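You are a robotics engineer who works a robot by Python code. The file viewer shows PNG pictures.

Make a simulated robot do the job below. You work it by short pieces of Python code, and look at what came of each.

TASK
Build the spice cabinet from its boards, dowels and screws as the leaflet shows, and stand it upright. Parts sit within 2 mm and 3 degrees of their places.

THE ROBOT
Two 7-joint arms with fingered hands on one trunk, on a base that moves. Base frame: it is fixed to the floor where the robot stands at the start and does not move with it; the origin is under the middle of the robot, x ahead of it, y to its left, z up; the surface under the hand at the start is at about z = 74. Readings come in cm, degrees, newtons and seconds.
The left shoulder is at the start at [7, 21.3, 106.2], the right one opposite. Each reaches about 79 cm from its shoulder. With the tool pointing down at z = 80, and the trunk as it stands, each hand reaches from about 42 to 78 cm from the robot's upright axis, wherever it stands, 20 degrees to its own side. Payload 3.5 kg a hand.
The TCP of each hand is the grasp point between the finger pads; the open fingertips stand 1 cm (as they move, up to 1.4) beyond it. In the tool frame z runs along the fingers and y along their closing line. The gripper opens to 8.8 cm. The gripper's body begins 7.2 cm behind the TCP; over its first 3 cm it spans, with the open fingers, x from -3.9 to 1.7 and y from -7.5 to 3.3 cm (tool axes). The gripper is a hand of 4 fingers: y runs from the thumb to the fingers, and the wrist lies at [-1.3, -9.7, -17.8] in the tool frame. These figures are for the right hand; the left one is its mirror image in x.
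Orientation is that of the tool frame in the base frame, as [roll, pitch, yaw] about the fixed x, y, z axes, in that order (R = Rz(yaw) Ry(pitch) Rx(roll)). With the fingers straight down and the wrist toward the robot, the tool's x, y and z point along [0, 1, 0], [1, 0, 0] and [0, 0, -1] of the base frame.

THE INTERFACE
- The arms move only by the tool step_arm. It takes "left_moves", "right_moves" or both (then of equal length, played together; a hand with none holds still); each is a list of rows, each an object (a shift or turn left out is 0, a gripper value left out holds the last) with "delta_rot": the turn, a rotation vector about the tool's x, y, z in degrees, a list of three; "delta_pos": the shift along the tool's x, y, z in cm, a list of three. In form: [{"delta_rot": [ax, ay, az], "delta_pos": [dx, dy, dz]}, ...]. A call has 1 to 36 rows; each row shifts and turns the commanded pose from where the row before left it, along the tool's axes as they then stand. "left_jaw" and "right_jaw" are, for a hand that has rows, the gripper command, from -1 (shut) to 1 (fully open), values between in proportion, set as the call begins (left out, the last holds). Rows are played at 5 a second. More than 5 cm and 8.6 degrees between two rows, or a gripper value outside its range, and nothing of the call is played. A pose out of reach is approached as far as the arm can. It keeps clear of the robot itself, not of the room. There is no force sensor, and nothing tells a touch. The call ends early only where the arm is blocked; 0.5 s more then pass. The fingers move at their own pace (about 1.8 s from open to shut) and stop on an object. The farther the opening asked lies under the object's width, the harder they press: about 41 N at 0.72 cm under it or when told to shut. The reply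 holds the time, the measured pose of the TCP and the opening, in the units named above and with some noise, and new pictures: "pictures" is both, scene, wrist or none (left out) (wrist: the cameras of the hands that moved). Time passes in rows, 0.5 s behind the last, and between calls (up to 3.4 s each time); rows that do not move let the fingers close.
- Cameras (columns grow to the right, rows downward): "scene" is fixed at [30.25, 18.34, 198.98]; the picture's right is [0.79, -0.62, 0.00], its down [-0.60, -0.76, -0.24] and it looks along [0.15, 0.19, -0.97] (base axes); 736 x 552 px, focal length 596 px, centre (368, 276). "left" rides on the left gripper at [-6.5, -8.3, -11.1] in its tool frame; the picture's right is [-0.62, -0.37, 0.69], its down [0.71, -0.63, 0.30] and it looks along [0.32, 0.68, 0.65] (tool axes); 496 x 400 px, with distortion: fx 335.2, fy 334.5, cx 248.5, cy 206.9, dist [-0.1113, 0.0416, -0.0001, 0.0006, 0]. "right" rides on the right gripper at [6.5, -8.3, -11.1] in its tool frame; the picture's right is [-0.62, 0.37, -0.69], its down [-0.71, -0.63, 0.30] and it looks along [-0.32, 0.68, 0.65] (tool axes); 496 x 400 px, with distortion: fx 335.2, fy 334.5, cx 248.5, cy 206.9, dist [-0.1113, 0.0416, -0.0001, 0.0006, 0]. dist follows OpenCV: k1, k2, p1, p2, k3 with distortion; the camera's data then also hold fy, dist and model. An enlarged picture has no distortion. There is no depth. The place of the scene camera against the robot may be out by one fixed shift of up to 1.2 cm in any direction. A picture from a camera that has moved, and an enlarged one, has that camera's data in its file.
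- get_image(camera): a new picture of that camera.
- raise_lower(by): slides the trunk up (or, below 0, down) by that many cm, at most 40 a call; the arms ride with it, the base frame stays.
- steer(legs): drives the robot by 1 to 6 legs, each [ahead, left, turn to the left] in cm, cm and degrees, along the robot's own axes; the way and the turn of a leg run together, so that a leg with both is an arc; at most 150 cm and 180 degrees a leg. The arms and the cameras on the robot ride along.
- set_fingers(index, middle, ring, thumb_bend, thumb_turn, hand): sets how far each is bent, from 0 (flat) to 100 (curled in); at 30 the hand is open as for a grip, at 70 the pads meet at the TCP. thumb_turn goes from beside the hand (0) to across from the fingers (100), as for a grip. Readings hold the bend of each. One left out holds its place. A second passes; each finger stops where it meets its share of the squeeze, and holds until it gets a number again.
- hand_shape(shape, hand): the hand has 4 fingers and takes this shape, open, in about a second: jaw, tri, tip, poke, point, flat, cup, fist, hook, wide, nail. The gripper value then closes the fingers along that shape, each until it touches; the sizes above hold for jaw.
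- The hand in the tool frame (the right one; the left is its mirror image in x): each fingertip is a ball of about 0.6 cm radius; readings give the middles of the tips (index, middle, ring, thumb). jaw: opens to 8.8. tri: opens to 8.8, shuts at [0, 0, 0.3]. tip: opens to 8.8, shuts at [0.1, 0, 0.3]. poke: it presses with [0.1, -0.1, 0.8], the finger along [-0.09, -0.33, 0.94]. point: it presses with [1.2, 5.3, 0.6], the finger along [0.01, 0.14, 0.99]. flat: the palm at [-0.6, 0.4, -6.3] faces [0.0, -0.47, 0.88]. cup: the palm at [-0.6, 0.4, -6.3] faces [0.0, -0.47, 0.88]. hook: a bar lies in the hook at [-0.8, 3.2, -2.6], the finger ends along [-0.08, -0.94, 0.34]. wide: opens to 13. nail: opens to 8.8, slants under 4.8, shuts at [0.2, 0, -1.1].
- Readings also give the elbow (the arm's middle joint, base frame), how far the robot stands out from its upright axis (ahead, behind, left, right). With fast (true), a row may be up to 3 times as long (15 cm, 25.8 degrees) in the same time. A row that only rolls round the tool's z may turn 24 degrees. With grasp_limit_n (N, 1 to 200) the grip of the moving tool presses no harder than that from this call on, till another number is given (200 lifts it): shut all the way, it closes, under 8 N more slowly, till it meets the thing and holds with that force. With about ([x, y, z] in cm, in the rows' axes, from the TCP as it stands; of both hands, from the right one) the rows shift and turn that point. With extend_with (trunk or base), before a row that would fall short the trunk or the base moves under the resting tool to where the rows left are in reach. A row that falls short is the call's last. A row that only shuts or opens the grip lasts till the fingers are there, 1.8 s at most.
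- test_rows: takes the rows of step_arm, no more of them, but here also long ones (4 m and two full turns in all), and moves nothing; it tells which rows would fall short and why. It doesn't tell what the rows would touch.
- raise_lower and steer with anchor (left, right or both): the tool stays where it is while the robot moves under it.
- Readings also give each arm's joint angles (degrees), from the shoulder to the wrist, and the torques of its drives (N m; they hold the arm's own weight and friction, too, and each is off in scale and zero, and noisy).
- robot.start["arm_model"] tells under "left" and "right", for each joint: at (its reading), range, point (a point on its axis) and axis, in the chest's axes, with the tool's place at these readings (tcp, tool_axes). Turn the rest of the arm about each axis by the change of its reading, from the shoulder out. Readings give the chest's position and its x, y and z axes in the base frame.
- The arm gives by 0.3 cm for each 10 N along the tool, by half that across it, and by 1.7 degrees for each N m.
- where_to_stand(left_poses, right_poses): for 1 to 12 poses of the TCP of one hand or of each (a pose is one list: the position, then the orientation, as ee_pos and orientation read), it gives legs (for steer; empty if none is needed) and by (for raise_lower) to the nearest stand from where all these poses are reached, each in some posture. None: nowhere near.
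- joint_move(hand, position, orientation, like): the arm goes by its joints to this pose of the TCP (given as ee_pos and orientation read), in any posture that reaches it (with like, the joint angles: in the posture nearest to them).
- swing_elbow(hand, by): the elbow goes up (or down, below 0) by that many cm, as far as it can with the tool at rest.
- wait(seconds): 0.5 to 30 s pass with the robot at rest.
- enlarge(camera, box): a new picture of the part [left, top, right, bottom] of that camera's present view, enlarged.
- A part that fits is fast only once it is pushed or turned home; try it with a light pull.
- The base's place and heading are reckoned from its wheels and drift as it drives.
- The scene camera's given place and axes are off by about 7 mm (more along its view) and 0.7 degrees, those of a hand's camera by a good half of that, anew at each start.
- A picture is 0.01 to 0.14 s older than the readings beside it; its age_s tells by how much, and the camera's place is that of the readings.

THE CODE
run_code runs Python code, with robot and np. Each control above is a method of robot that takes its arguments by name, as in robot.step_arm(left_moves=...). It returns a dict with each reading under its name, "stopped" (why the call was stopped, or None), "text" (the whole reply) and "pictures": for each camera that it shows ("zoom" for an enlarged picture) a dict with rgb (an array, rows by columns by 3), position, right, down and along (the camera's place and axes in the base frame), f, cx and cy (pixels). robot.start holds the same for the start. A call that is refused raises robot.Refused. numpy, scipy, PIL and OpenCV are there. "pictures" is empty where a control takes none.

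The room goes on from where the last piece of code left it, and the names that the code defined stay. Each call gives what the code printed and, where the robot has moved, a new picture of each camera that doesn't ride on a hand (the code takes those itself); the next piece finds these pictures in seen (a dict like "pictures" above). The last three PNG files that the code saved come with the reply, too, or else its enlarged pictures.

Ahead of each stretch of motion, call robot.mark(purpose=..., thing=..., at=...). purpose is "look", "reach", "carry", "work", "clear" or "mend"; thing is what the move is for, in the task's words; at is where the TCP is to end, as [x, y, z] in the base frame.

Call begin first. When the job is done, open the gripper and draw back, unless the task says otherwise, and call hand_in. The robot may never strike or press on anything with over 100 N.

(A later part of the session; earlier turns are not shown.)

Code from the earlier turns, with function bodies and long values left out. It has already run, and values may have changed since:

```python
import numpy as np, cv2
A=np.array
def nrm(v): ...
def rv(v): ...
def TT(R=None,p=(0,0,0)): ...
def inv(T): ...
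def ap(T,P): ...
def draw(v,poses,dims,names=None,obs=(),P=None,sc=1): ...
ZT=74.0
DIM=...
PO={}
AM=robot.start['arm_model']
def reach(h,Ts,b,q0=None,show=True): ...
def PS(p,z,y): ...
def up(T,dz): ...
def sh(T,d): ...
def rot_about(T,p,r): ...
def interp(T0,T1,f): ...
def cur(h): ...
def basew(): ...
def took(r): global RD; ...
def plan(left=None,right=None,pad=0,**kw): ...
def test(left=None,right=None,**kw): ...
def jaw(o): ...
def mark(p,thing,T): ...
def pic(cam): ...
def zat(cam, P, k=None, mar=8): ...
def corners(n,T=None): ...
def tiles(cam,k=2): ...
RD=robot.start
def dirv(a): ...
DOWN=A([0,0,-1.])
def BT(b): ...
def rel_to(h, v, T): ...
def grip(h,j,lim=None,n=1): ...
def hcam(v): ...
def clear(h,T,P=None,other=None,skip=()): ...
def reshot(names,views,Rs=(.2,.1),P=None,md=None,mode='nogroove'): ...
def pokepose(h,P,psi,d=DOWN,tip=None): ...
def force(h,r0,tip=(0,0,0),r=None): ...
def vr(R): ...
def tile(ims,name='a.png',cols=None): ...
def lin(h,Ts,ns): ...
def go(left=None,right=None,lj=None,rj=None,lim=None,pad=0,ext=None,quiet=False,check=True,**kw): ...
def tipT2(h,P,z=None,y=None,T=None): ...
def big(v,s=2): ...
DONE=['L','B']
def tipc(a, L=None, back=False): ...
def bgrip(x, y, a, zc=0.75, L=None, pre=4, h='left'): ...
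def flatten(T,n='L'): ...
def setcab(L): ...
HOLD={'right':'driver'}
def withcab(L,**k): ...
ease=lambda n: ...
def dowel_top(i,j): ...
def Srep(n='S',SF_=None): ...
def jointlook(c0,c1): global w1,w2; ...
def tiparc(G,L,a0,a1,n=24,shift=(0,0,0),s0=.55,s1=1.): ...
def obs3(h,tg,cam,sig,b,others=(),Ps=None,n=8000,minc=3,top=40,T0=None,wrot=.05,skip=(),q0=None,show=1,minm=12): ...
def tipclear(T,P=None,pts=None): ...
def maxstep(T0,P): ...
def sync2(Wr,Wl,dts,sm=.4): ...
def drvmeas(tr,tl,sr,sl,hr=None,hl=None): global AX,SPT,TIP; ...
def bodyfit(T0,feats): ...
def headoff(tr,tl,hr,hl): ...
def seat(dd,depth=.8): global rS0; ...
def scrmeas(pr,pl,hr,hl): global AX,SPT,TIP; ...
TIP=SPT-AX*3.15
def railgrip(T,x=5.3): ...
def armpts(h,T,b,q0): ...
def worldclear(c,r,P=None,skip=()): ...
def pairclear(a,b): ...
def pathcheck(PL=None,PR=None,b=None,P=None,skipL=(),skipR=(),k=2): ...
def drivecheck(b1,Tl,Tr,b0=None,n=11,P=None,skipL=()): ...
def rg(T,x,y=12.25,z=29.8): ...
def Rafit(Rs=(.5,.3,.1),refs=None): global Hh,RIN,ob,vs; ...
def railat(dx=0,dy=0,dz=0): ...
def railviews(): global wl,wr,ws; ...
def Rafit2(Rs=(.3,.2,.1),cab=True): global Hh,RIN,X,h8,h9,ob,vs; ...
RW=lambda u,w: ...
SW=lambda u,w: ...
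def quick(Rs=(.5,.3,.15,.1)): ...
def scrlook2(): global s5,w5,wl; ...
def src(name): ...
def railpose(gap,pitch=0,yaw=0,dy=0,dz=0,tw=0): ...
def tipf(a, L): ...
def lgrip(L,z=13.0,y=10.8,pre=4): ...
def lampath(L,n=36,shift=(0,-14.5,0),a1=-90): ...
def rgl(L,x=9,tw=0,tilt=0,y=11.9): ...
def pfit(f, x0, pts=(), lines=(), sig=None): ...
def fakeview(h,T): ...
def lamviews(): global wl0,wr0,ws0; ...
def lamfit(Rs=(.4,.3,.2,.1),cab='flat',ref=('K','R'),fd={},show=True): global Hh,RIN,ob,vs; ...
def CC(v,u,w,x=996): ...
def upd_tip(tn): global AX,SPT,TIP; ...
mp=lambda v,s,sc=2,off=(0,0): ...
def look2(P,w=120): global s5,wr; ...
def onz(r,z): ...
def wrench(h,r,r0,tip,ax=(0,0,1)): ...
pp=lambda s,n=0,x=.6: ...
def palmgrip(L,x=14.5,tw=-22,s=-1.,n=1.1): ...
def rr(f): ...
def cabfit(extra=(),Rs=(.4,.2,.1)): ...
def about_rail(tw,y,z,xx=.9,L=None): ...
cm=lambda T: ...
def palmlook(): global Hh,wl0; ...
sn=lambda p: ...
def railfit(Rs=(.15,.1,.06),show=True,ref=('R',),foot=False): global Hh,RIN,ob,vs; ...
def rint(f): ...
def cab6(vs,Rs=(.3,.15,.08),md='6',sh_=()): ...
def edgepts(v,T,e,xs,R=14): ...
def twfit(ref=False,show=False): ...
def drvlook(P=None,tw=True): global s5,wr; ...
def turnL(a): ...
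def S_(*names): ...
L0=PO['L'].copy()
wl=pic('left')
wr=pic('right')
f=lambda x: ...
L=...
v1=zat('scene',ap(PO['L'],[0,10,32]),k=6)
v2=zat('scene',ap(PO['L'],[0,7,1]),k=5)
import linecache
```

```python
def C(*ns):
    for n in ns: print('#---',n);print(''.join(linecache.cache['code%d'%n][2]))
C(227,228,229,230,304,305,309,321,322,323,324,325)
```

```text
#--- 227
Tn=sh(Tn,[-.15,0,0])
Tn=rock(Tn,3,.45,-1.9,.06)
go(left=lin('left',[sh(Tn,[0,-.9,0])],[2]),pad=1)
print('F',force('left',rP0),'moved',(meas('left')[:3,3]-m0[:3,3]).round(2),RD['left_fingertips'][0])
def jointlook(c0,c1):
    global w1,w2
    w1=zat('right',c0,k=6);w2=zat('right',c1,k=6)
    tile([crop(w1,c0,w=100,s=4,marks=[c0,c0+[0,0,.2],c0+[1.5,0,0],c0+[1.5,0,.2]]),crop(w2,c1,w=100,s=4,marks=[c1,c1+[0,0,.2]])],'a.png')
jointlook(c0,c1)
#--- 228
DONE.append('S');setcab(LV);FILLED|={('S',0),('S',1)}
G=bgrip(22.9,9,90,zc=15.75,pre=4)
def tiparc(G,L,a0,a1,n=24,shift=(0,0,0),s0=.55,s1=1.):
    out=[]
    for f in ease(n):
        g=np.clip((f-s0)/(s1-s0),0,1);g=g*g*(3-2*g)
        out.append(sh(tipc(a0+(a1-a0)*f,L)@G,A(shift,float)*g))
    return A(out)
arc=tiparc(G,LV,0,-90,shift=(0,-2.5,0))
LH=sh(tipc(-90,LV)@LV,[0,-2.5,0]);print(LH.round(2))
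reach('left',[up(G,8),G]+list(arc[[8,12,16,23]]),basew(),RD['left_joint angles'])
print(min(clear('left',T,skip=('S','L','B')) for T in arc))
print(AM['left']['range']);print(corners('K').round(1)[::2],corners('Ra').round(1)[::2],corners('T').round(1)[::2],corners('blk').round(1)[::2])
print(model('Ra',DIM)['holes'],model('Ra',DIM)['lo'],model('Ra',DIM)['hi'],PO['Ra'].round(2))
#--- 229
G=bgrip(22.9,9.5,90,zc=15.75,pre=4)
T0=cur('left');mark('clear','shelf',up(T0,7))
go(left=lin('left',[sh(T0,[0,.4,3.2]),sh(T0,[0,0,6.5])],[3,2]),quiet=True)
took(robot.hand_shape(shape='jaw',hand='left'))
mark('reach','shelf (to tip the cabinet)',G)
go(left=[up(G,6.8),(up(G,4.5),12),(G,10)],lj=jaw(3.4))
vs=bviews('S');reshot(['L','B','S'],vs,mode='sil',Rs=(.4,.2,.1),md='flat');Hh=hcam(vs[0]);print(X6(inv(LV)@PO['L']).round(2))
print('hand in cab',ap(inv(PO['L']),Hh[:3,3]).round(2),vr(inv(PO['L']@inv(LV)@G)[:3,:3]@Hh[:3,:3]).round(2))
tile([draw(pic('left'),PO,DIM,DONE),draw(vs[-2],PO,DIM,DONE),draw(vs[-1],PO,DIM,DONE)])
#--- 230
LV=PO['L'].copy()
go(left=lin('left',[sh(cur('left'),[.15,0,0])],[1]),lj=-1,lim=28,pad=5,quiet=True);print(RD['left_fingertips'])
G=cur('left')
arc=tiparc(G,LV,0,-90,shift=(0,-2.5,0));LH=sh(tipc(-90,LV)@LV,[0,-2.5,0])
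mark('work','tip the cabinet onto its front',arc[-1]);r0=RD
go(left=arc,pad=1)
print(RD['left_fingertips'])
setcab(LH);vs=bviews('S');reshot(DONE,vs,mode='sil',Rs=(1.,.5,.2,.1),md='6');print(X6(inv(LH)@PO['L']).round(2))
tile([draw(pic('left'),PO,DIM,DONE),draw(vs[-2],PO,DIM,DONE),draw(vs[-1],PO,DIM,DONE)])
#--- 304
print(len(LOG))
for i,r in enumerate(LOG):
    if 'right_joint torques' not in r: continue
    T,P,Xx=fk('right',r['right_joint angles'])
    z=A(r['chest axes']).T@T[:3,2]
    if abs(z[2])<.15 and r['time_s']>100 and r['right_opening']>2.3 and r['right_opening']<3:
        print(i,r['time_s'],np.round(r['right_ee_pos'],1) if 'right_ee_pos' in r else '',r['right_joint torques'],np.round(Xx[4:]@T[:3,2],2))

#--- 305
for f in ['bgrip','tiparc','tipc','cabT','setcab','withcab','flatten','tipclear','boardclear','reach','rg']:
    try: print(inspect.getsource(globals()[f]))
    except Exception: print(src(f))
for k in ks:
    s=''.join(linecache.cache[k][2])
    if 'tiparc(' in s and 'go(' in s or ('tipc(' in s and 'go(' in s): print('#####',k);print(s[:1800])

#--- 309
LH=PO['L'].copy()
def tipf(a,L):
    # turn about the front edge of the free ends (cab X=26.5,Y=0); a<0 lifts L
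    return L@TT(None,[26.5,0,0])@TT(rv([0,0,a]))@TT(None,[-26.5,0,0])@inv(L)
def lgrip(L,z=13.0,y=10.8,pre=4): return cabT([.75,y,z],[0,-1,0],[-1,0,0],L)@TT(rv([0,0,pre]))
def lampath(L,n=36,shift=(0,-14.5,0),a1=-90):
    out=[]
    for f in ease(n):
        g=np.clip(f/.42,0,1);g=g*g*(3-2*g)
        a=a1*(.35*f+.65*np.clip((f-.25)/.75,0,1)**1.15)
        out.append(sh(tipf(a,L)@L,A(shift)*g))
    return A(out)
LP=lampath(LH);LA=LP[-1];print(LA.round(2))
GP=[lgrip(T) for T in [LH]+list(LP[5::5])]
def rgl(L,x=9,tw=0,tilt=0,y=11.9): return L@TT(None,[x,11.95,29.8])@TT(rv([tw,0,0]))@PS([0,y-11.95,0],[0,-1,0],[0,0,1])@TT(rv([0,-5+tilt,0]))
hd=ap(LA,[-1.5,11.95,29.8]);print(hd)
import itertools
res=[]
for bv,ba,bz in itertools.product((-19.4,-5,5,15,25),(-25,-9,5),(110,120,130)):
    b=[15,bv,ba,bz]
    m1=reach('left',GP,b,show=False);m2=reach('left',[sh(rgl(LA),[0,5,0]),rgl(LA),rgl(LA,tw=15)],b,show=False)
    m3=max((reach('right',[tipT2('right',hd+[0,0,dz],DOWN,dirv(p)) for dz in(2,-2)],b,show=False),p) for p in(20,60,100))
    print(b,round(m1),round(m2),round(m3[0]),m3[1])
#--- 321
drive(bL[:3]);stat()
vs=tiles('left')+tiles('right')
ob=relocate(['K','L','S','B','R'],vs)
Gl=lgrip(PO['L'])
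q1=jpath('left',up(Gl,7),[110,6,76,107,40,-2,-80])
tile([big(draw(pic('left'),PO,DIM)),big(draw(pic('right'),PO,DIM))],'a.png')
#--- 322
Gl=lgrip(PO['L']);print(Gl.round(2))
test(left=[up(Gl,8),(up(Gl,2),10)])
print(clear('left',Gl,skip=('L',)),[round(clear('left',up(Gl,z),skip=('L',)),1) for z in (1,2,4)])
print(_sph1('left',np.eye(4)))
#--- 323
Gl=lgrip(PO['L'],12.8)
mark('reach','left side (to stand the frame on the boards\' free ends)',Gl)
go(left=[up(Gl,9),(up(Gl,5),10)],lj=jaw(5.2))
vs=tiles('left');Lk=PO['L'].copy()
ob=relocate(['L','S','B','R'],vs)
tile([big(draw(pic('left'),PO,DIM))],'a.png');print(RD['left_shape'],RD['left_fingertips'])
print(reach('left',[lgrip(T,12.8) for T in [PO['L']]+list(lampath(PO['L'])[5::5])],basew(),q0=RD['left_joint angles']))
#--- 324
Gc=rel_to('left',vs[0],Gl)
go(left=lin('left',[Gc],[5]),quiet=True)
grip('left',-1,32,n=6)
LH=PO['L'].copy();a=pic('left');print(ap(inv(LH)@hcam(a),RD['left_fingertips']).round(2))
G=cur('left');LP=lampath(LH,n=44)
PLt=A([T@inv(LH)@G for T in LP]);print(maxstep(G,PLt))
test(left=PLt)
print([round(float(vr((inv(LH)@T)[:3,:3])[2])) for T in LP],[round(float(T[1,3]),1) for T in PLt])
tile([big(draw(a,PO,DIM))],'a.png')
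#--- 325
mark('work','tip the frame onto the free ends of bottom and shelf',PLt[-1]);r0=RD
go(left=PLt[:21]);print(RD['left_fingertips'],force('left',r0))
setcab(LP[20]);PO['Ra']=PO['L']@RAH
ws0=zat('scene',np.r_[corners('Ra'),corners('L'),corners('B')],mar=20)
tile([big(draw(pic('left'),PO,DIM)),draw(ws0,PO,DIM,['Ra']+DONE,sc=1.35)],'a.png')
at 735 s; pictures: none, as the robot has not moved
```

```python
S_('obs2','obs3','dowel_look','tipT2','upd_tip','rel_to','moveM','cmdS','hcam','look2','force','crop','C_','clear','drawcyl')
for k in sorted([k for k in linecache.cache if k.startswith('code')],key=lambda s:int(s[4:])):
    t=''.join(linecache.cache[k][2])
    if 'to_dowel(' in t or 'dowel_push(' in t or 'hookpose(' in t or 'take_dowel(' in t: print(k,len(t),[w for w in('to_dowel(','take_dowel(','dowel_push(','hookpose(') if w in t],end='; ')
```

```text
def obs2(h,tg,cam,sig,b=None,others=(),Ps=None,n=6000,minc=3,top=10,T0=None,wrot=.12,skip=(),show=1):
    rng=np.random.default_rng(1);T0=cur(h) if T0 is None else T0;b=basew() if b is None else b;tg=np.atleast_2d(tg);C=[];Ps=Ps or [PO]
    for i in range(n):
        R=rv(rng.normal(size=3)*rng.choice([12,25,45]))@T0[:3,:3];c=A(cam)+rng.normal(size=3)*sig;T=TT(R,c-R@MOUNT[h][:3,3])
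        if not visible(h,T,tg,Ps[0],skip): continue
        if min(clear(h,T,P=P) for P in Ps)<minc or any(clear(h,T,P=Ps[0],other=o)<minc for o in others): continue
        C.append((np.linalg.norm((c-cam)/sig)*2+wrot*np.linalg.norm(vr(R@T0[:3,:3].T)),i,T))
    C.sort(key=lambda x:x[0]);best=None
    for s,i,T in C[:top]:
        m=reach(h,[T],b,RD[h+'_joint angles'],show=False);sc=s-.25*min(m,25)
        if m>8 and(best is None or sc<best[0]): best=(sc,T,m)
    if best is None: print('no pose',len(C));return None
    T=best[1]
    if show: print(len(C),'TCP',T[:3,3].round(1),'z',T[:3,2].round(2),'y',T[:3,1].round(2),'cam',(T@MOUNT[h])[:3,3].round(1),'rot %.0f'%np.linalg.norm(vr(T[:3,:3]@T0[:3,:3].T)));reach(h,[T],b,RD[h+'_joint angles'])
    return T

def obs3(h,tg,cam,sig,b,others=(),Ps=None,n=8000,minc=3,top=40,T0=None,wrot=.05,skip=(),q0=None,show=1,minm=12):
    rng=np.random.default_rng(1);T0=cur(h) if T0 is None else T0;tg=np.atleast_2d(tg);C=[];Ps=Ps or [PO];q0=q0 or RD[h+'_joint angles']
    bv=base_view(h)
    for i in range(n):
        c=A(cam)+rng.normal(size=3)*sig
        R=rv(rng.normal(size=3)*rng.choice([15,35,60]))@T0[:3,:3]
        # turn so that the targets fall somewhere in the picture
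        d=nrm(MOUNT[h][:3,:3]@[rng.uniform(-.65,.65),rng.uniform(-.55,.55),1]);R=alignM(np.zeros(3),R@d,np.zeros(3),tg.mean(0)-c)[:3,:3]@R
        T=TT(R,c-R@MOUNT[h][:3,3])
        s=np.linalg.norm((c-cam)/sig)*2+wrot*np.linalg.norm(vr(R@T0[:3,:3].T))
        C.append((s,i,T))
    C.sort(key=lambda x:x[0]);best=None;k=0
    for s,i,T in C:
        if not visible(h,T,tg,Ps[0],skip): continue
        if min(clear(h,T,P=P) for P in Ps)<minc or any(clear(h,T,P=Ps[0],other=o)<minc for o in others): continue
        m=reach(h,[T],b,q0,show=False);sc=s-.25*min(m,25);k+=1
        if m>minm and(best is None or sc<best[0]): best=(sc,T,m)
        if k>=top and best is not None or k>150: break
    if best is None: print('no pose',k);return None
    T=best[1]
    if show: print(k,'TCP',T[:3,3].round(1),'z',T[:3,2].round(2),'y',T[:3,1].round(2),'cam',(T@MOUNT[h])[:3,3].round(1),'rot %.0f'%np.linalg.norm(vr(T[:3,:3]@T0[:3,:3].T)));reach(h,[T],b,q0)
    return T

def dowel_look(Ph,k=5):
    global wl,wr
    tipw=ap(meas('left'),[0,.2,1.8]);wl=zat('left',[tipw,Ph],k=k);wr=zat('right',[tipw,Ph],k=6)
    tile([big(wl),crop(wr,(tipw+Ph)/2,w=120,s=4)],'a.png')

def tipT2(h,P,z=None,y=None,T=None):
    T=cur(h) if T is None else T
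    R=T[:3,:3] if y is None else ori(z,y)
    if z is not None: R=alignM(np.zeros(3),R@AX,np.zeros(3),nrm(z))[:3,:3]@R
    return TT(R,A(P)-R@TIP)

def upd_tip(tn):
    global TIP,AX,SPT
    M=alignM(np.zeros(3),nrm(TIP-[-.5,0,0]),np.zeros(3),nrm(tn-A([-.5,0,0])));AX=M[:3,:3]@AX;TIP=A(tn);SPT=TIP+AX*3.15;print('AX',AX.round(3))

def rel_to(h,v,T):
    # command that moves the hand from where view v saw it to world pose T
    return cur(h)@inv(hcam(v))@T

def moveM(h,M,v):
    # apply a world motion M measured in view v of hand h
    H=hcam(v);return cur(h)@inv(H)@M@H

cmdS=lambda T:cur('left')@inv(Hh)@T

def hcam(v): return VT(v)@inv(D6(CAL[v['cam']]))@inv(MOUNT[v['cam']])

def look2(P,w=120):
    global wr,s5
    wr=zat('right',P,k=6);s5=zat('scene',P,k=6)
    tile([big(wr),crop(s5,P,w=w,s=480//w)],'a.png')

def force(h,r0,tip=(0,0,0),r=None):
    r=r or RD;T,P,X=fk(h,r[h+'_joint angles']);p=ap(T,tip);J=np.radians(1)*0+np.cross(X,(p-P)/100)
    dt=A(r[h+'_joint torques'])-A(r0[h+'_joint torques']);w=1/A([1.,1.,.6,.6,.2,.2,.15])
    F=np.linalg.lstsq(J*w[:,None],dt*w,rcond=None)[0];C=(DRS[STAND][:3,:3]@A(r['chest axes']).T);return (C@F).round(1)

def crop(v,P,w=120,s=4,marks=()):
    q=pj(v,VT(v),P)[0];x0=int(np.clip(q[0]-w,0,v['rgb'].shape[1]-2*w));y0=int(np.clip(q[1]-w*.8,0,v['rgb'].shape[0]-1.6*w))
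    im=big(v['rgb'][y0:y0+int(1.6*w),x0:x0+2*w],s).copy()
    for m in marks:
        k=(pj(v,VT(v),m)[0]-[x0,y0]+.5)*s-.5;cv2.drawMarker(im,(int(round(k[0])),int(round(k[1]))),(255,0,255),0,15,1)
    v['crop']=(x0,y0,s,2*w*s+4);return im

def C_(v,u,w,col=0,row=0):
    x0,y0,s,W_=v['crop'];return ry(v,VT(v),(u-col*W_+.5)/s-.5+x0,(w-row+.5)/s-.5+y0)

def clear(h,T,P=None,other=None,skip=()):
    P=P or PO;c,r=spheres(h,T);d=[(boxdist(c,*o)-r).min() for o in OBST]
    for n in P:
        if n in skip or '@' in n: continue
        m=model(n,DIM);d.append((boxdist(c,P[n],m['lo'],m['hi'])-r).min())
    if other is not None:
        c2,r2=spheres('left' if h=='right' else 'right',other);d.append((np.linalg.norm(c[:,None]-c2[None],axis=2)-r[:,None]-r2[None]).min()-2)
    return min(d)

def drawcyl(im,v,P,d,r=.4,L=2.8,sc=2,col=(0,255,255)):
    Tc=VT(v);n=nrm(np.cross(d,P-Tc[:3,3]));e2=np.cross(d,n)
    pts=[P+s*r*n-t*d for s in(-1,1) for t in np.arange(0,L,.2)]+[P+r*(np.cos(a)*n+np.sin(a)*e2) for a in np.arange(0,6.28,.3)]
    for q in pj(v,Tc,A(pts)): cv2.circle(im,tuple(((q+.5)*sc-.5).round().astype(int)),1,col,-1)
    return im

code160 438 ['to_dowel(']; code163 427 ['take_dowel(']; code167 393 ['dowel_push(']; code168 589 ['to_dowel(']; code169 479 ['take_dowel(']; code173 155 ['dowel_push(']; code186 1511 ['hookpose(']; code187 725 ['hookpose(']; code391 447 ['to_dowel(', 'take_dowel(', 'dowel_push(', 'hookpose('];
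at 735 s; pictures: none, as the robot has not moved
```

```python
LA=PO['L'].copy()
LH0=tipf(90,LA)@LA;LH0=flatten(LH0);print(LH0.round(2))
LH1=TT(A([[0,0,1],[1,0,0],[0,1,0.]]),[37,2,ZT]);LV1=tipc(90,LH1)@LH1;print(LV1.round(2))
b=basew();print(b)
Ph=ap(LV1,[1.5,3.5,33.25])
Ps=[withcab(LV1),withcab(LH0),withcab(LH1),withcab(tipc(45,LH1)@LH1)]
T0=BT(b)@tipT2('right',[48,-48,102],nrm(DOWN+dirv(45)),dirv(55))
TR=obs3('right',[Ph,Ph+[0,0,4],Ph+[0,0,27]],A([46,-25,104]),5,b,Ps=Ps,T0=T0,minc=5,n=3000,top=20)
print(ap(TR,TIP))
Td=PS(Ph+[0,0,3.5],DOWN,dirv(-60))
for bz in(100,105,110):
  for psi in(-40,-60,-80): print(bz,psi,round(reach('left',[PS(Ph+[0,0,3.5],DOWN,dirv(psi)),pokepose('left',Ph+[0,0,-1],psi)],[b[0],b[1],b[2],bz],show=False)),end='; ')
  print(round(reach('left',[PS(dowel_top(1.5,-3),DOWN,dirv(40))],[b[0],b[1],b[2],bz],show=False)))
```

```text
[[  0.16   0.     0.99  31.47]
 [  0.99   0.    -0.16 -11.17]
 [ -0.     1.    -0.    73.98]
 [  0.     0.     0.     1.  ]]
[[ 0.    0.    1.   37.  ]
 [ 0.   -1.    0.    2.  ]
 [ 1.    0.    0.   73.98]
 [ 0.    0.    0.    1.  ]]
[ 14.66737481  13.3210413    3.51077369 109.9       ]
20 TCP [ 59.8 -24.2  96.4] z [ 0.42  0.13 -0.9 ] y [0.59 0.71 0.38] cam [ 45.7 -27.  101.8] rot 29
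 q [ 102.  107.   88.  114.   42.  -23. -117.] err 0.0 mar 30 elb [ 19. -37. 109.] wr [ 47. -34. 109.]
[ 66.89681986 -23.00184075  81.69408024]
100 -40 11; 100 -60 11; 100 -80 7; 14
105 -40 11; 105 -60 11; 105 -80 5; 18
110 -40 11; 110 -60 9; 110 -80 3; 21
at 735 s; pictures: none, as the robot has not moved
```

```python
def unlam(LA,LH1,n=46):
    # from the free ends back onto the front, sliding to LH1 over the last part
    out=[];LH0=tipf(90,LA)@LA;c0=ap(LH0,[26.5,0,10]);c1=ap(LH1,[26.5,0,10]);dy=vr(LH1[:3,:3]@LH0[:3,:3].T)[2]
    for f in ease(n):
        a=90*min(1,np.sin(np.pi/2*np.clip(f/.9,0,1))**1.25);g=np.clip((f-.55)/.45,0,1);g=g*g*(3-2*g)
        T=tipf(a,LA)@LA;M=TT(None,c0+(c1-c0)*g*[1,1,0])@TT(rv([0,0,dy*g]))@TT(None,-c0)
        out.append(M@T)
    return A(out)
UP=unlam(LA,LH1)
GP=[lgrip(T,12.8) for T in [LA]+list(UP[5::5])]
G=bgrip(22.9,9.5,90,zc=15.75,pre=4,L=LH1);arc=tiparc(G,LH1,0,90)
for bb in([14.6,13.3,3.5,110],[14.6,5,3.5,110],[14.6,5,-8,110],[14.6,5,3.5,100],[12,-2,0,110],[14.6,13.3,3.5,120]):
    print(bb,round(reach('left',GP,bb,show=False)),round(reach('left',[sh(G,[0,7,0]),G]+list(arc[[6,9,12,15,18,23]]),bb,show=False)),[round(reach('left',[PS(Ph+[0,0,3.5],DOWN,dirv(psi)),pokepose('left',Ph+[0,0,-1],psi)],bb,show=False)) for psi in(-40,-60)],round(reach('left',[PS(dowel_top(1.5,-3),DOWN,dirv(40))],bb,show=False)))
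reach('left',GP,basew(),RD['left_joint angles']);print(AM['left']['range'])
reach('left',[sh(G,[0,7,0]),G]+list(arc[[6,9,12,15,18,23]]),basew())
```

```text
[14.6, 13.3, 3.5, 110] 19 -100 [11, 9] 22
[14.6, 5, 3.5, 110] 19 -22 [27, 27] 37
[14.6, 5, -8, 110] 7 -106 [43, 44] 35
[14.6, 5, 3.5, 100] 19 -21 [27, 28] 32
[12, -2, 0, 110] -72 -7 [42, 41] 48
[14.6, 13.3, 3.5, 120] 19 -121 [5, -28] 34
 q [ 51.  54.  92. 103. -53. -66. -83.] err 0.0 mar 31 elb [35. 58. 97.] wr [55. 41. 90.]
 q [ 59.  55.  84. 107. -50. -62. -88.] err 0.0 mar 34 elb [ 36.  58. 100.] wr [54. 40. 92.]
 q [ 81.  53.  66. 115. -40. -48. -97.] err 0.0 mar 29 elb [ 39.  58. 106.] wr [54. 36. 97.]
 q [101.  39.  57. 122. -27. -26. -98.] err 0.0 mar 22 elb [ 44.  53. 113.] wr [ 52.  27. 103.]
 q [109.  16.  64. 116.  -8.  -9. -87.] err 0.0 mar 28 elb [ 48.  42. 118.] wr [ 51.  15. 107.]
 q [ 97.  -2.  83. 100.  30.  -5. -89.] err 0.0 mar 21 elb [ 50.  33. 113.] wr [ 49.   5. 106.]
 q [ 94.  -4.  83.  98.  42.  -3. -89.] err 0.0 mar 19 elb [ 50.  32. 112.] wr [ 50.   5. 103.]
 q [ 98.   4.  77. 103.  39.  -4. -87.] err 0.0 mar 27 elb [ 50.  36. 113.] wr [ 51.  10. 102.]
 q [100.   7.  74. 106.  36.  -4. -86.] err 0.0 mar 30 elb [ 50.  38. 114.] wr [ 52.  12. 102.]
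 q [101.   7.  73. 106.  35.  -4. -86.] err 0.0 mar 30 elb [ 50.  38. 115.] wr [ 52.  12. 102.]
[[-66.0, 170.0], [-23.0, 147.0], [-147.0, 147.0], [2.0, 144.0], [-84.0, 84.0], [-115.0, 115.0], [-172.0, 172.0]]
 q [ 57.  69.  58. 106. -49. -29. -31.] err 0.0 mar 35 elb [ 29.  62. 102.] wr [43. 50. 82.]
 q [ 53.  62.  63. 112. -45. -19. -39.] err 0.0 mar 32 elb [31. 61. 99.] wr [43. 43. 82.]
 q [ 83.  67.  51. 134. -26.   8. -45.] err 0.0 mar 10 elb [ 32.  62. 107.] wr [43. 38. 94.]
 q [103.  55.  58. 142.   2.  33. -23.] err 1.3 mar 2 elb [ 38.  59. 113.] wr [ 44.  32. 103.]
 q [115.  25.  82. 138.  54.  33.  27.] err 0.0 mar 6 elb [ 45.  46. 122.] wr [ 43.  22. 110.]
 q [133.  -2.  79. 120.  59.  13.  36.] err 0.0 mar 21 elb [ 43.  33. 130.] wr [ 43.  11. 114.]
 q [135. -20.  82.  97.  68.  -0.  27.] err 0.0 mar 3 elb [ 41.  23. 128.] wr [ 43.   1. 115.]
 q [129. -21.  85.  78.  80.  -2.  15.] err 10.2 mar 2 elb [ 42.  23. 127.] wr [ 49.   0. 119.]
at 735 s; pictures: none, as the robot has not moved
```

```python
import itertools
for a,(bu,bv),ba in itertools.product((90,),((8,0),(4,0),(0,0),(4,6),(4,-6),(8,-6),(0,-6)),(-12,0,12)):
    bb=[bu,bv,ba,110]
    G=bgrip(22.9,9.5,a,zc=15.75,pre=4,L=LH1);arc=tiparc(G,LH1,0,90)
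    print(a,bb,round(reach('left',[sh(G,[0,7,0]),G]+list(arc[[6,9,12,15,18,23]])+[up(arc[-1],6)],bb,show=False)),[round(reach('left',[PS(Ph+[0,0,3.5],DOWN,dirv(psi)),pokepose('left',Ph+[0,0,-1],psi)],bb,show=False)) for psi in(-40,)],round(reach('left',[PS(dowel_top(1.5,-3),DOWN,dirv(40))],bb,show=False)))
```

```text
90 [8, 0, -12, 110] -11 [51] 41
90 [8, 0, 0, 110] 10 [33] 50
90 [8, 0, 12, 110] 6 [6] 50
90 [4, 0, -12, 110] 9 [47] 48
90 [4, 0, 0, 110] 16 [23] 55
90 [4, 0, 12, 110] 5 [-59] 54
90 [0, 0, -12, 110] 19 [40] 52
90 [0, 0, 0, 110] 15 [2] 56
90 [0, 0, 12, 110] -5 [-78] 61
90 [4, 6, -12, 110] 10 [38] 47
90 [4, 6, 0, 110] 6 [7] 48
90 [4, 6, 12, 110] -77 [-114] 50
90 [4, -6, -12, 110] 7 [55] 49
90 [4, -6, 0, 110] 21 [34] 55
90 [4, -6, 12, 110] 15 [0] 54
90 [8, -6, -12, 110] -2 [55] 42
90 [8, -6, 0, 110] 11 [43] 52
90 [8, -6, 12, 110] 16 [19] 56
90 [0, -6, -12, 110] 7 [48] 53
90 [0, -6, 0, 110] 25 [19] 51
90 [0, -6, 12, 110] 5 [-44] 39
at 735 s; pictures: none, as the robot has not moved
```

```python
Tl=cur('left');Tr=cur('right');nb=-(Tl[:3,:3]@A([0,-.47,.88]));print(nb.round(2),RD['left_fingertips'],RD['left_bend'])
Gl=lgrip(LA,12.8);Yd=LA[:3,1]
Wl=[sh(Tl,nb*3+[.5,0,0]),sh(Tl,nb*9+[.5,0,0]),sh(Tl,nb*9+[.5,0,0])]
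Wr=[up(interp(Tr,TR,.1),4),up(interp(Tr,TR,.5),13),TR]
PR,PL=sync2(Wr,Wl,[.7,1.1,1.3])
print(len(PR),[ap(T,TIP).round(0).tolist() for T in PR[::2]])
pathcheck(PL,PR,skipL=('Ra',));print(ap(inv(LA),ap(Wl[-1],RD['left_fingertips'])).round(1))
test(left=PL,right=PR)
```

```text
[ 0.24  0.95 -0.17] [[-0.46, 4.84, 0.13], [0.97, 4.88, 0.34], [2.27, 5.11, 0.09], [-8.4, -0.69, -5.93]] [30.0, 31.0, 30.0, 39.0, 13.0]
20 [[66.0, 22.0, 105.0], [66.0, 20.0, 105.0], [66.0, 18.0, 106.0], [66.0, 13.0, 106.0], [66.0, 7.0, 106.0], [67.0, 2.0, 105.0], [67.0, -4.0, 101.0], [67.0, -11.0, 94.0], [67.0, -17.0, 88.0], [67.0, -22.0, 83.0]]
margin L [38, 37, 37, 37, 36, 36, 36, 36, 36, 36, 36]
margin R [24, 27, 29, 27, 23, 20, 19, 20, 26, 29, 30]
world L [2, 2, 2, 1, 1, 1, 1, 1, 1, 1, 1]
world R [1, 1, 2, 2, 3, 8, 13, 15, 11, 5, 4]
pair [12, 13, 15, 17, 22, 28, 31, 36, 41, 46, 47]
[[14.  19.5 38.3]
 [15.3 19.1 38.5]
 [16.6 19.1 38.8]
 [ 7.5 24.2 30.1]]
20 rows: every row is in reach
left fingertips at the last pose, as now bent (base frame): [[70.3, 41.3, 86.7], [70.5, 41.0, 85.3], [70.8, 41.0, 83.9], [62.1, 45.9, 93.1]]
right fingertips at the last pose, as now bent (base frame): [[63.6, -10.6, 96.9], [65.1, -11.3, 97.3], [66.2, -12.0, 98.0], [62.6, -15.2, 95.5]]
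at 735 s; pictures: scene
```

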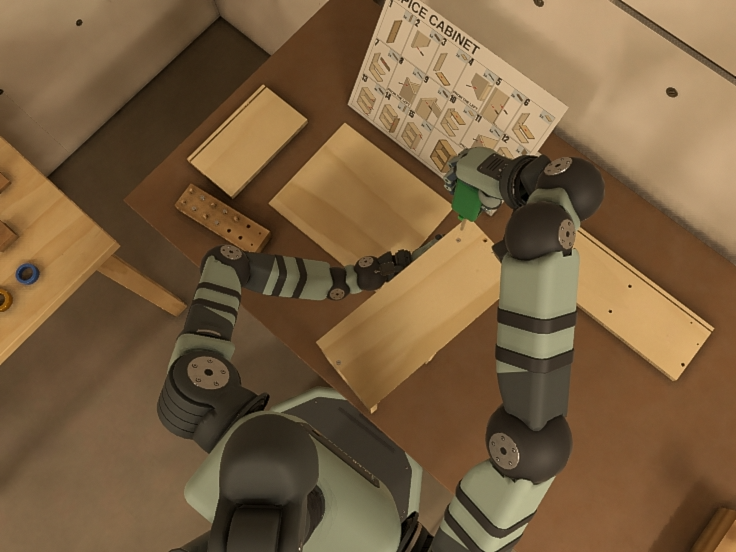

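```python
nb2=nrm([.24,.95,.2])
Wl=[sh(Tl,nb2*3+[.5,0,0]),sh(Tl,nb2*8+[.3,0,0]),sh(Tl,nb2*10+[-1,0,1])]
PR,PL=sync2(Wr,Wl,[.7,1.1,1.3])
pathcheck(PL,PR,skipL=('Ra',))
mark('clear','rail and its screw',Wl[-1])
go(left=PL,right=PR)
took(robot.hand_shape(shape='jaw',hand='left'));print(RD['left_fingertips'],RD['left_bend'])
wl=pic('left');wr=pic('right')
tile([big(draw(wl,PO,DIM,DONE)),big(draw(wr,PO,DIM,DONE))],'a.png')
```

```text
margin L [38, 37, 37, 37, 37, 37, 37, 38, 38, 38, 38]
margin R [24, 27, 29, 27, 23, 20, 19, 20, 26, 29, 30]
world L [2, 3, 3, 3, 3, 4, 4, 4, 5, 5, 5]
world R [1, 1, 2, 2, 3, 8, 13, 15, 11, 5, 4]
pair [12, 13, 13, 16, 20, 25, 30, 35, 41, 46, 46]
left t 740 p [70.94 27.94 90.63] dp [ 0.46 -0.1   0.09] dr [ 0.18 -0.32 -0.72] open 9.88 q [50, 50, 93, 90, -35, -13, -17] elb [35. 56. 96.]
right t 740 p [ 60.39 -23.8   96.56] dp [0.6  0.38 0.13] dr [ 0.27 -0.12  0.47] open 2.52 q [123, 107, 74, 114, 50, -21, -119] elb [ 21. -37. 106.]
[[-0.46, 4.84, 0.13], [0.97, 4.88, 0.34], [2.27, 5.11, 0.09], [-0.85, -4.98, 0.22]] [30.0, 31.0, 29.0, 34.0, 89.0]
at 741 s; pictures: scene, a.png
```

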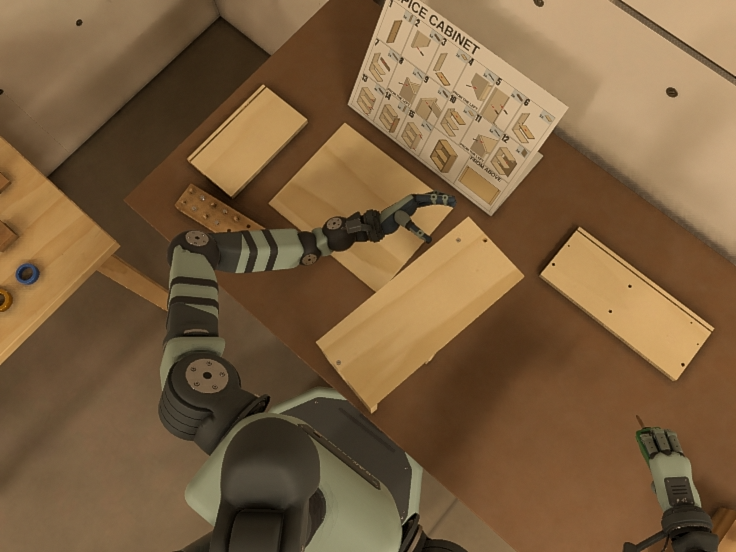

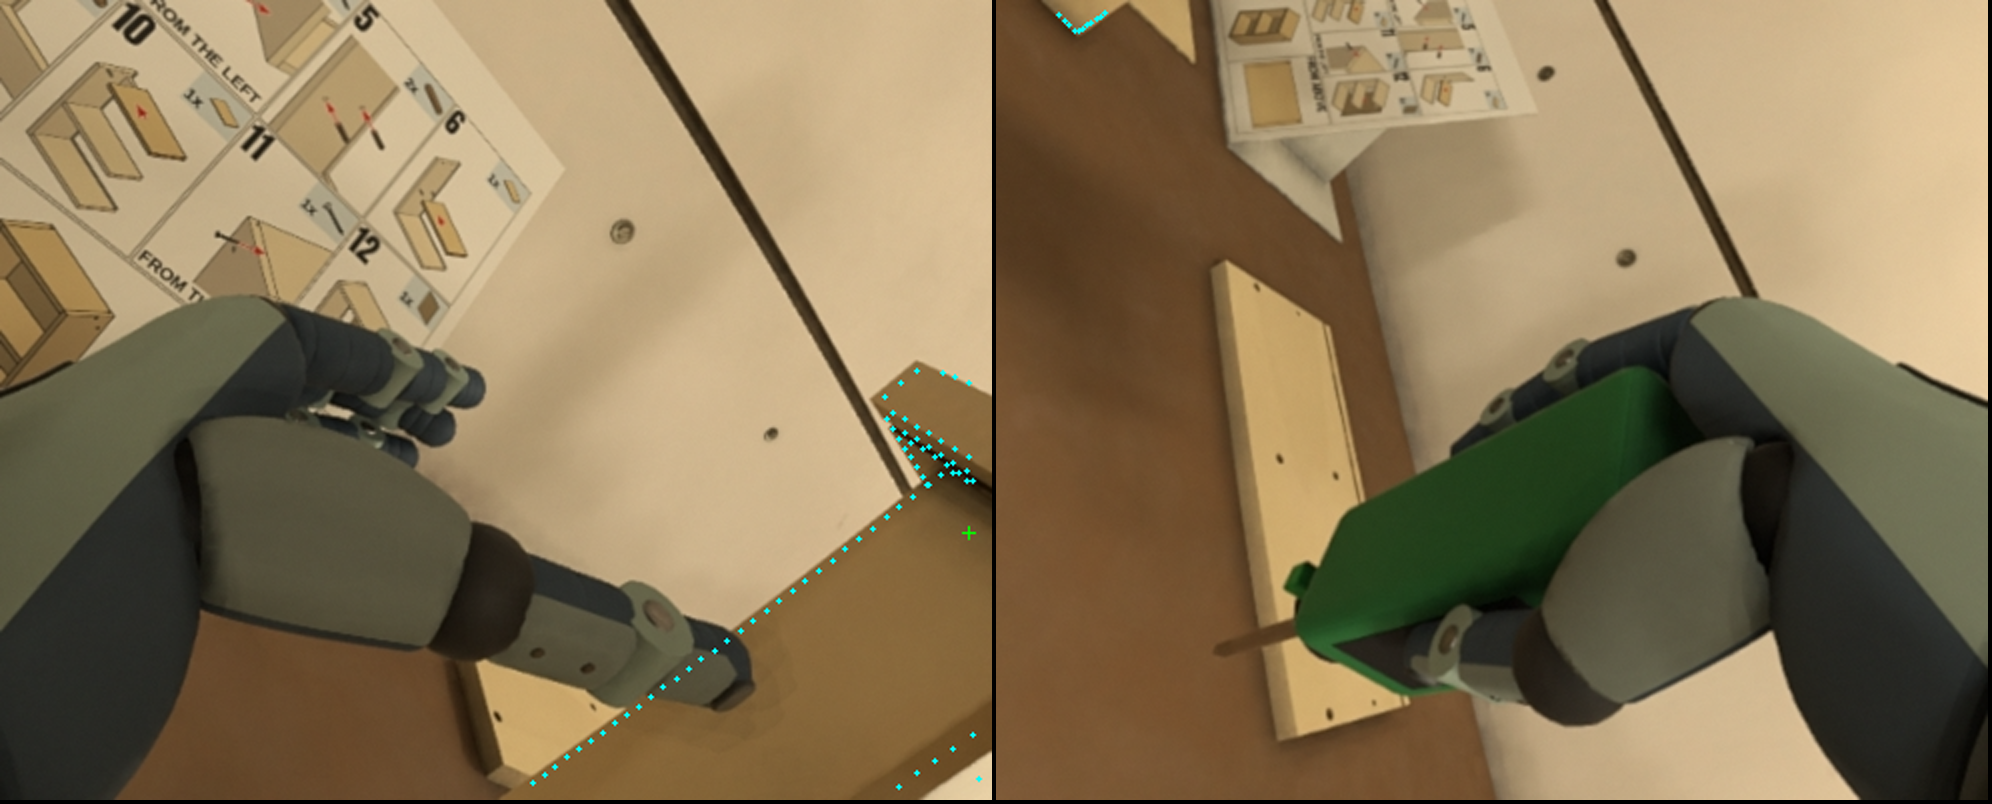

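```python
cabfit();LA=PO['L'].copy();Gl=lgrip(LA,12.8);Yd=LA[:3,1];T0=cur('left')
W=[sh(interp(T0,sh(Gl,Yd*8),.5),Yd*3),sh(Gl,Yd*8),(sh(Gl,Yd*5),10)]
PL=A(plan(left=W)['left']);pathcheck(PL)
assert min(clear('left',T) for T in PL[:-4])>1
mark('reach','left side (to lay the frame back on its front)',Gl)
go(left=PL,lj=jaw(5.2))
vs=tiles('left');reshot(['L','S','B','Ra'],vs,Rs=(.6,.3,.1))
Hh=hcam(vs[0]);print('hand in cab',ap(inv(LA),Hh[:3,3]).round(2),vr(inv(Gl)[:3,:3]@Hh[:3,:3]).round(2),ap(inv(LA)@Hh,RD['left_fingertips']).round(2))
tile([big(draw(pic('left'),PO,DIM,DONE))],'a.png')
```

```text
cab moved [-0. -0. -0.  0. -0.  0.]
margin L [39, 33, 29, 25, 22, 21, 20, 23, 25]
margin R [30, 30, 30, 30, 30, 30, 30, 30, 30]
world L [3, 4, 3, 3, 4, 6, 5, 4, 3]
world R [4, 4, 4, 4, 4, 4, 4, 4, 4]
pair [47, 48, 49, 51, 51, 51, 51, 50, 48]
left t 744 p [51.22 28.88 99.73] dp [ 0.51  0.34 -0.05] dr [ 0.26 -0.09 -0.48] open 5.15 q [45, 53, 101, 94, -67, -74, -62] elb [33. 58. 97.]
edges 138 med 0.007 p90 0.048 | pts 0 med 0.000 max 0.000
hand in cab [ 0.76 16.2  13.09] [ 0.18 -0.59 -0.01] [[-2.39 15.95 12.34]
 [-2.47 15.95 13.75]
 [-2.71 16.16 15.13]
 [ 3.93 15.96 13.35]]
at 744 s; pictures: scene, a.png
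```

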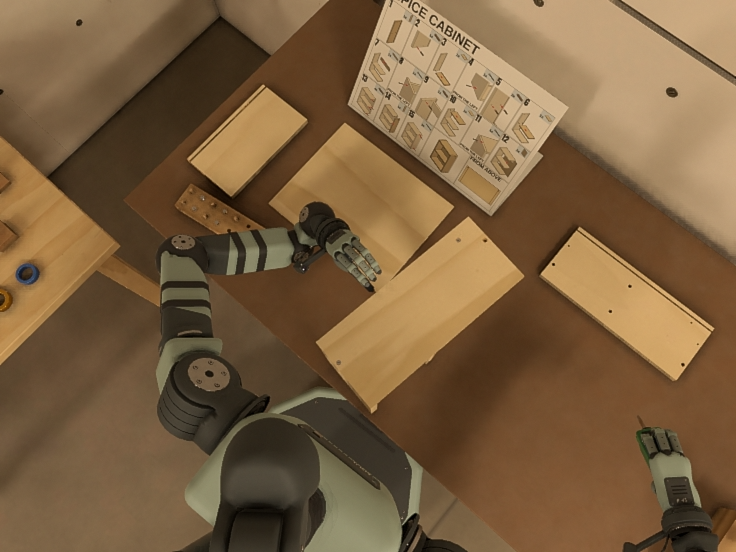

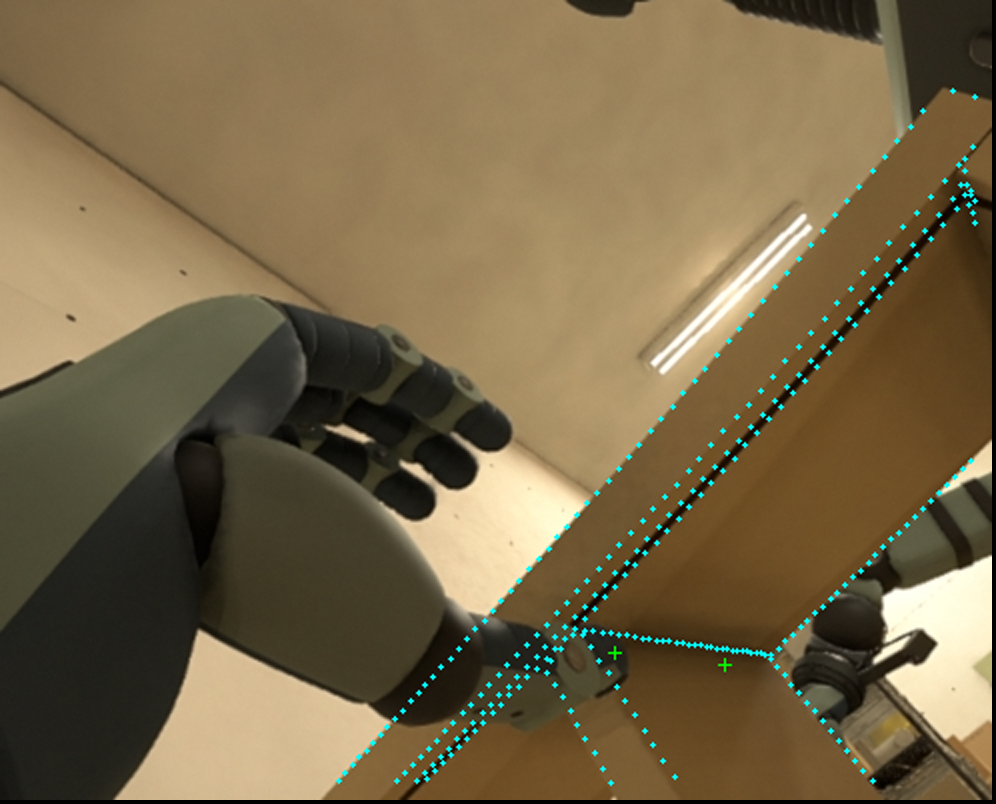

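```python
Gc=rel_to('left',vs[0],Gl)
go(left=lin('left',[Gc],[5]),quiet=True)
grip('left',-1,32,n=6)
a=pic('left');L_=PO['L'].copy();cabfit();LA=PO['L'].copy();print(ap(inv(LA)@hcam(a),RD['left_fingertips']).round(2))
G=cur('left');UP=unlam(LA,LH1,44)
PLt=A([T@inv(LA)@G for T in UP]);print(maxstep(G,PLt))
test(left=PLt)
print([round(float(vr((inv(LA)@T)[:3,:3])[2])) for T in UP],[round(float(T[1,3]),1) for T in PLt])
print('B foot',[ap(T,[26.5,0,0])[:2].round(1).tolist() for T in UP[20::4]],'low z',[round(float(min(corners(n,T)[:,2].min() for n in DONE)),2) for T in UP[::4]])
tile([big(draw(a,PO,DIM,DONE))],'a.png')
```

```text
left open 0.67 [[-0.54, 0.95, 0.31], [1.16, 0.85, 0.21], [2.33, 0.8, 0.03], [-0.2, -1.23, 0.25]] [67.0, 68.0, 69.0, 64.0, 100.0]
cab moved [-0.   -0.05  0.02 -0.17  0.   -0.  ]
[[-0.23 10.35 12.09]
 [-0.25 10.44 13.8 ]
 [-0.28 10.61 14.97]
 [ 1.92 10.41 12.59]]
(np.float64(2.309525583118939), np.float64(4.759984883145393))
44 rows: every row is in reach
left fingertips at the last pose, as now bent (base frame): [[47.4, 10.7, 84.0], [49.1, 10.9, 84.1], [50.3, 11.1, 84.3], [47.7, 12.9, 84.1]]
[0, 0, 1, 1, 2, 4, 5, 8, 10, 13, 16, 20, 24, 28, 32, 37, 41, 46, 51, 56, 60, 65, 69, 72, 76, 79, 81, 84, 86, 87, 88, 89, 90, 90, 90, 90, 90, 90, 90, 90, 90, 90, 90, 90] [23.2, 23.1, 22.9, 22.6, 22.2, 21.5, 20.8, 19.8, 18.6, 17.3, 15.7, 14.0, 12.2, 10.2, 8.1, 6.0, 3.8, 1.7, -0.3, -2.3, -4.0, -5.6, -7.0, -8.1, -8.5, -8.4, -7.9, -7.0, -5.9, -4.7, -3.4, -2.2, -1.1, -0.1, 0.7, 1.4, 1.9, 2.2, 2.5, 2.6, 2.6, 2.7, 2.7, 2.7]
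B foot [[35.6, 15.0], [35.7, 15.6], [36.1, 20.2], [36.6, 25.1], [36.9, 27.8], [37.0, 28.5]] low z [73.97, 73.98, 73.98, 73.98, 73.98, 73.98, 73.98, 73.98, 73.98, 73.84, 73.84]
at 749 s; pictures: scene, a.png
```

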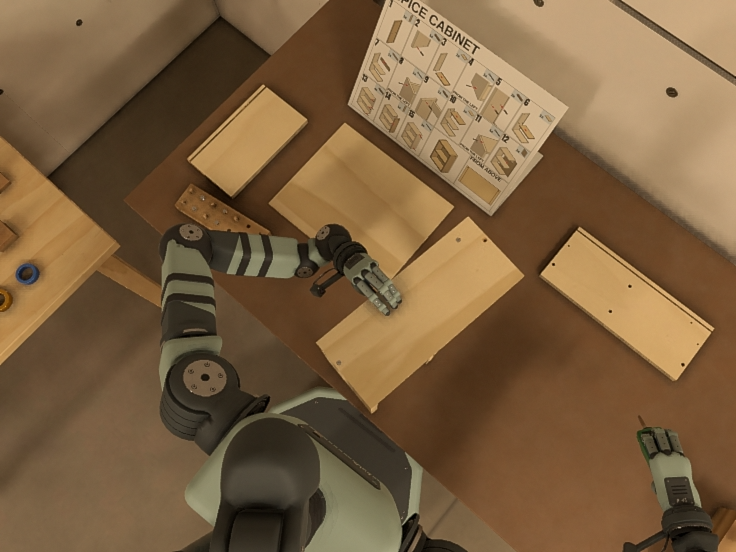

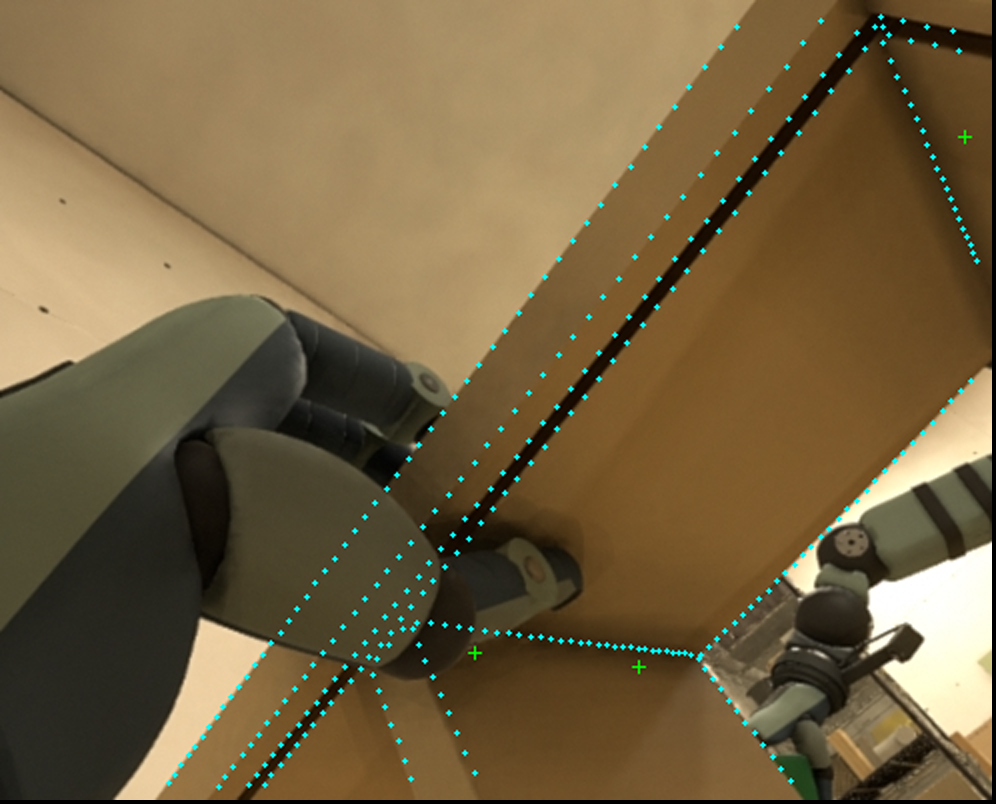

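```python
UP=unlam(LA,LH1,40)[:36];UP[-1]=unlam(LA,LH1,40)[-1]
PLt=A([up(T@inv(LA)@G,.22*np.clip((i-18)/6,0,1)) for i,T in enumerate(UP)]);print(maxstep(G,PLt))
print(min(clear('right',cur('right'),P=withcab(T)) for T in UP));pathcheck(PLt,skipL=DONE,k=4)
mark('work','lay the frame on its front edges',PLt[-1]);r0=RD
go(left=PLt);print(RD['left_fingertips'],force('left',r0))
setcab(LH1)
s=zat('scene',np.r_[corners('Ra'),corners('L'),corners('B')],mar=20)
tile([big(draw(pic('left'),PO,DIM,DONE)),draw(s,PO,DIM,DONE,sc=1.35)],'a.png')
```

```text
(np.float64(2.541249962155689), np.float64(5.237891793976851))
7.579061094911266
margin L [31, 34, 29, 22, 25, 26, 18, 23, 29, 31]
margin R [30, 30, 30, 30, 30, 30, 30, 30, 30, 30]
world L [10, 11, 16, 22, 20, 16, 12, 10, 9, 9]
world R [4, 4, 4, 4, 4, 4, 4, 4, 4, 4]
pair [43, 42, 37, 30, 19, 12, 15, 18, 20, 21]
left t 756 p [49.77  2.77 84.7 ] dp [0.19 0.09 0.2 ] dr [-0.35 -0.22 -0.78] open 0.65 q [110, 5, 61, 108, 21, -6, -81] elb [ 49.  37. 119.]
[[-0.59, 0.99, 0.38], [0.73, 0.87, 0.28], [2.3, 0.74, -0.18], [-0.2, -1.23, 0.25]] [3.2 7.2 5.2]
at 756 s; pictures: scene, a.png
```

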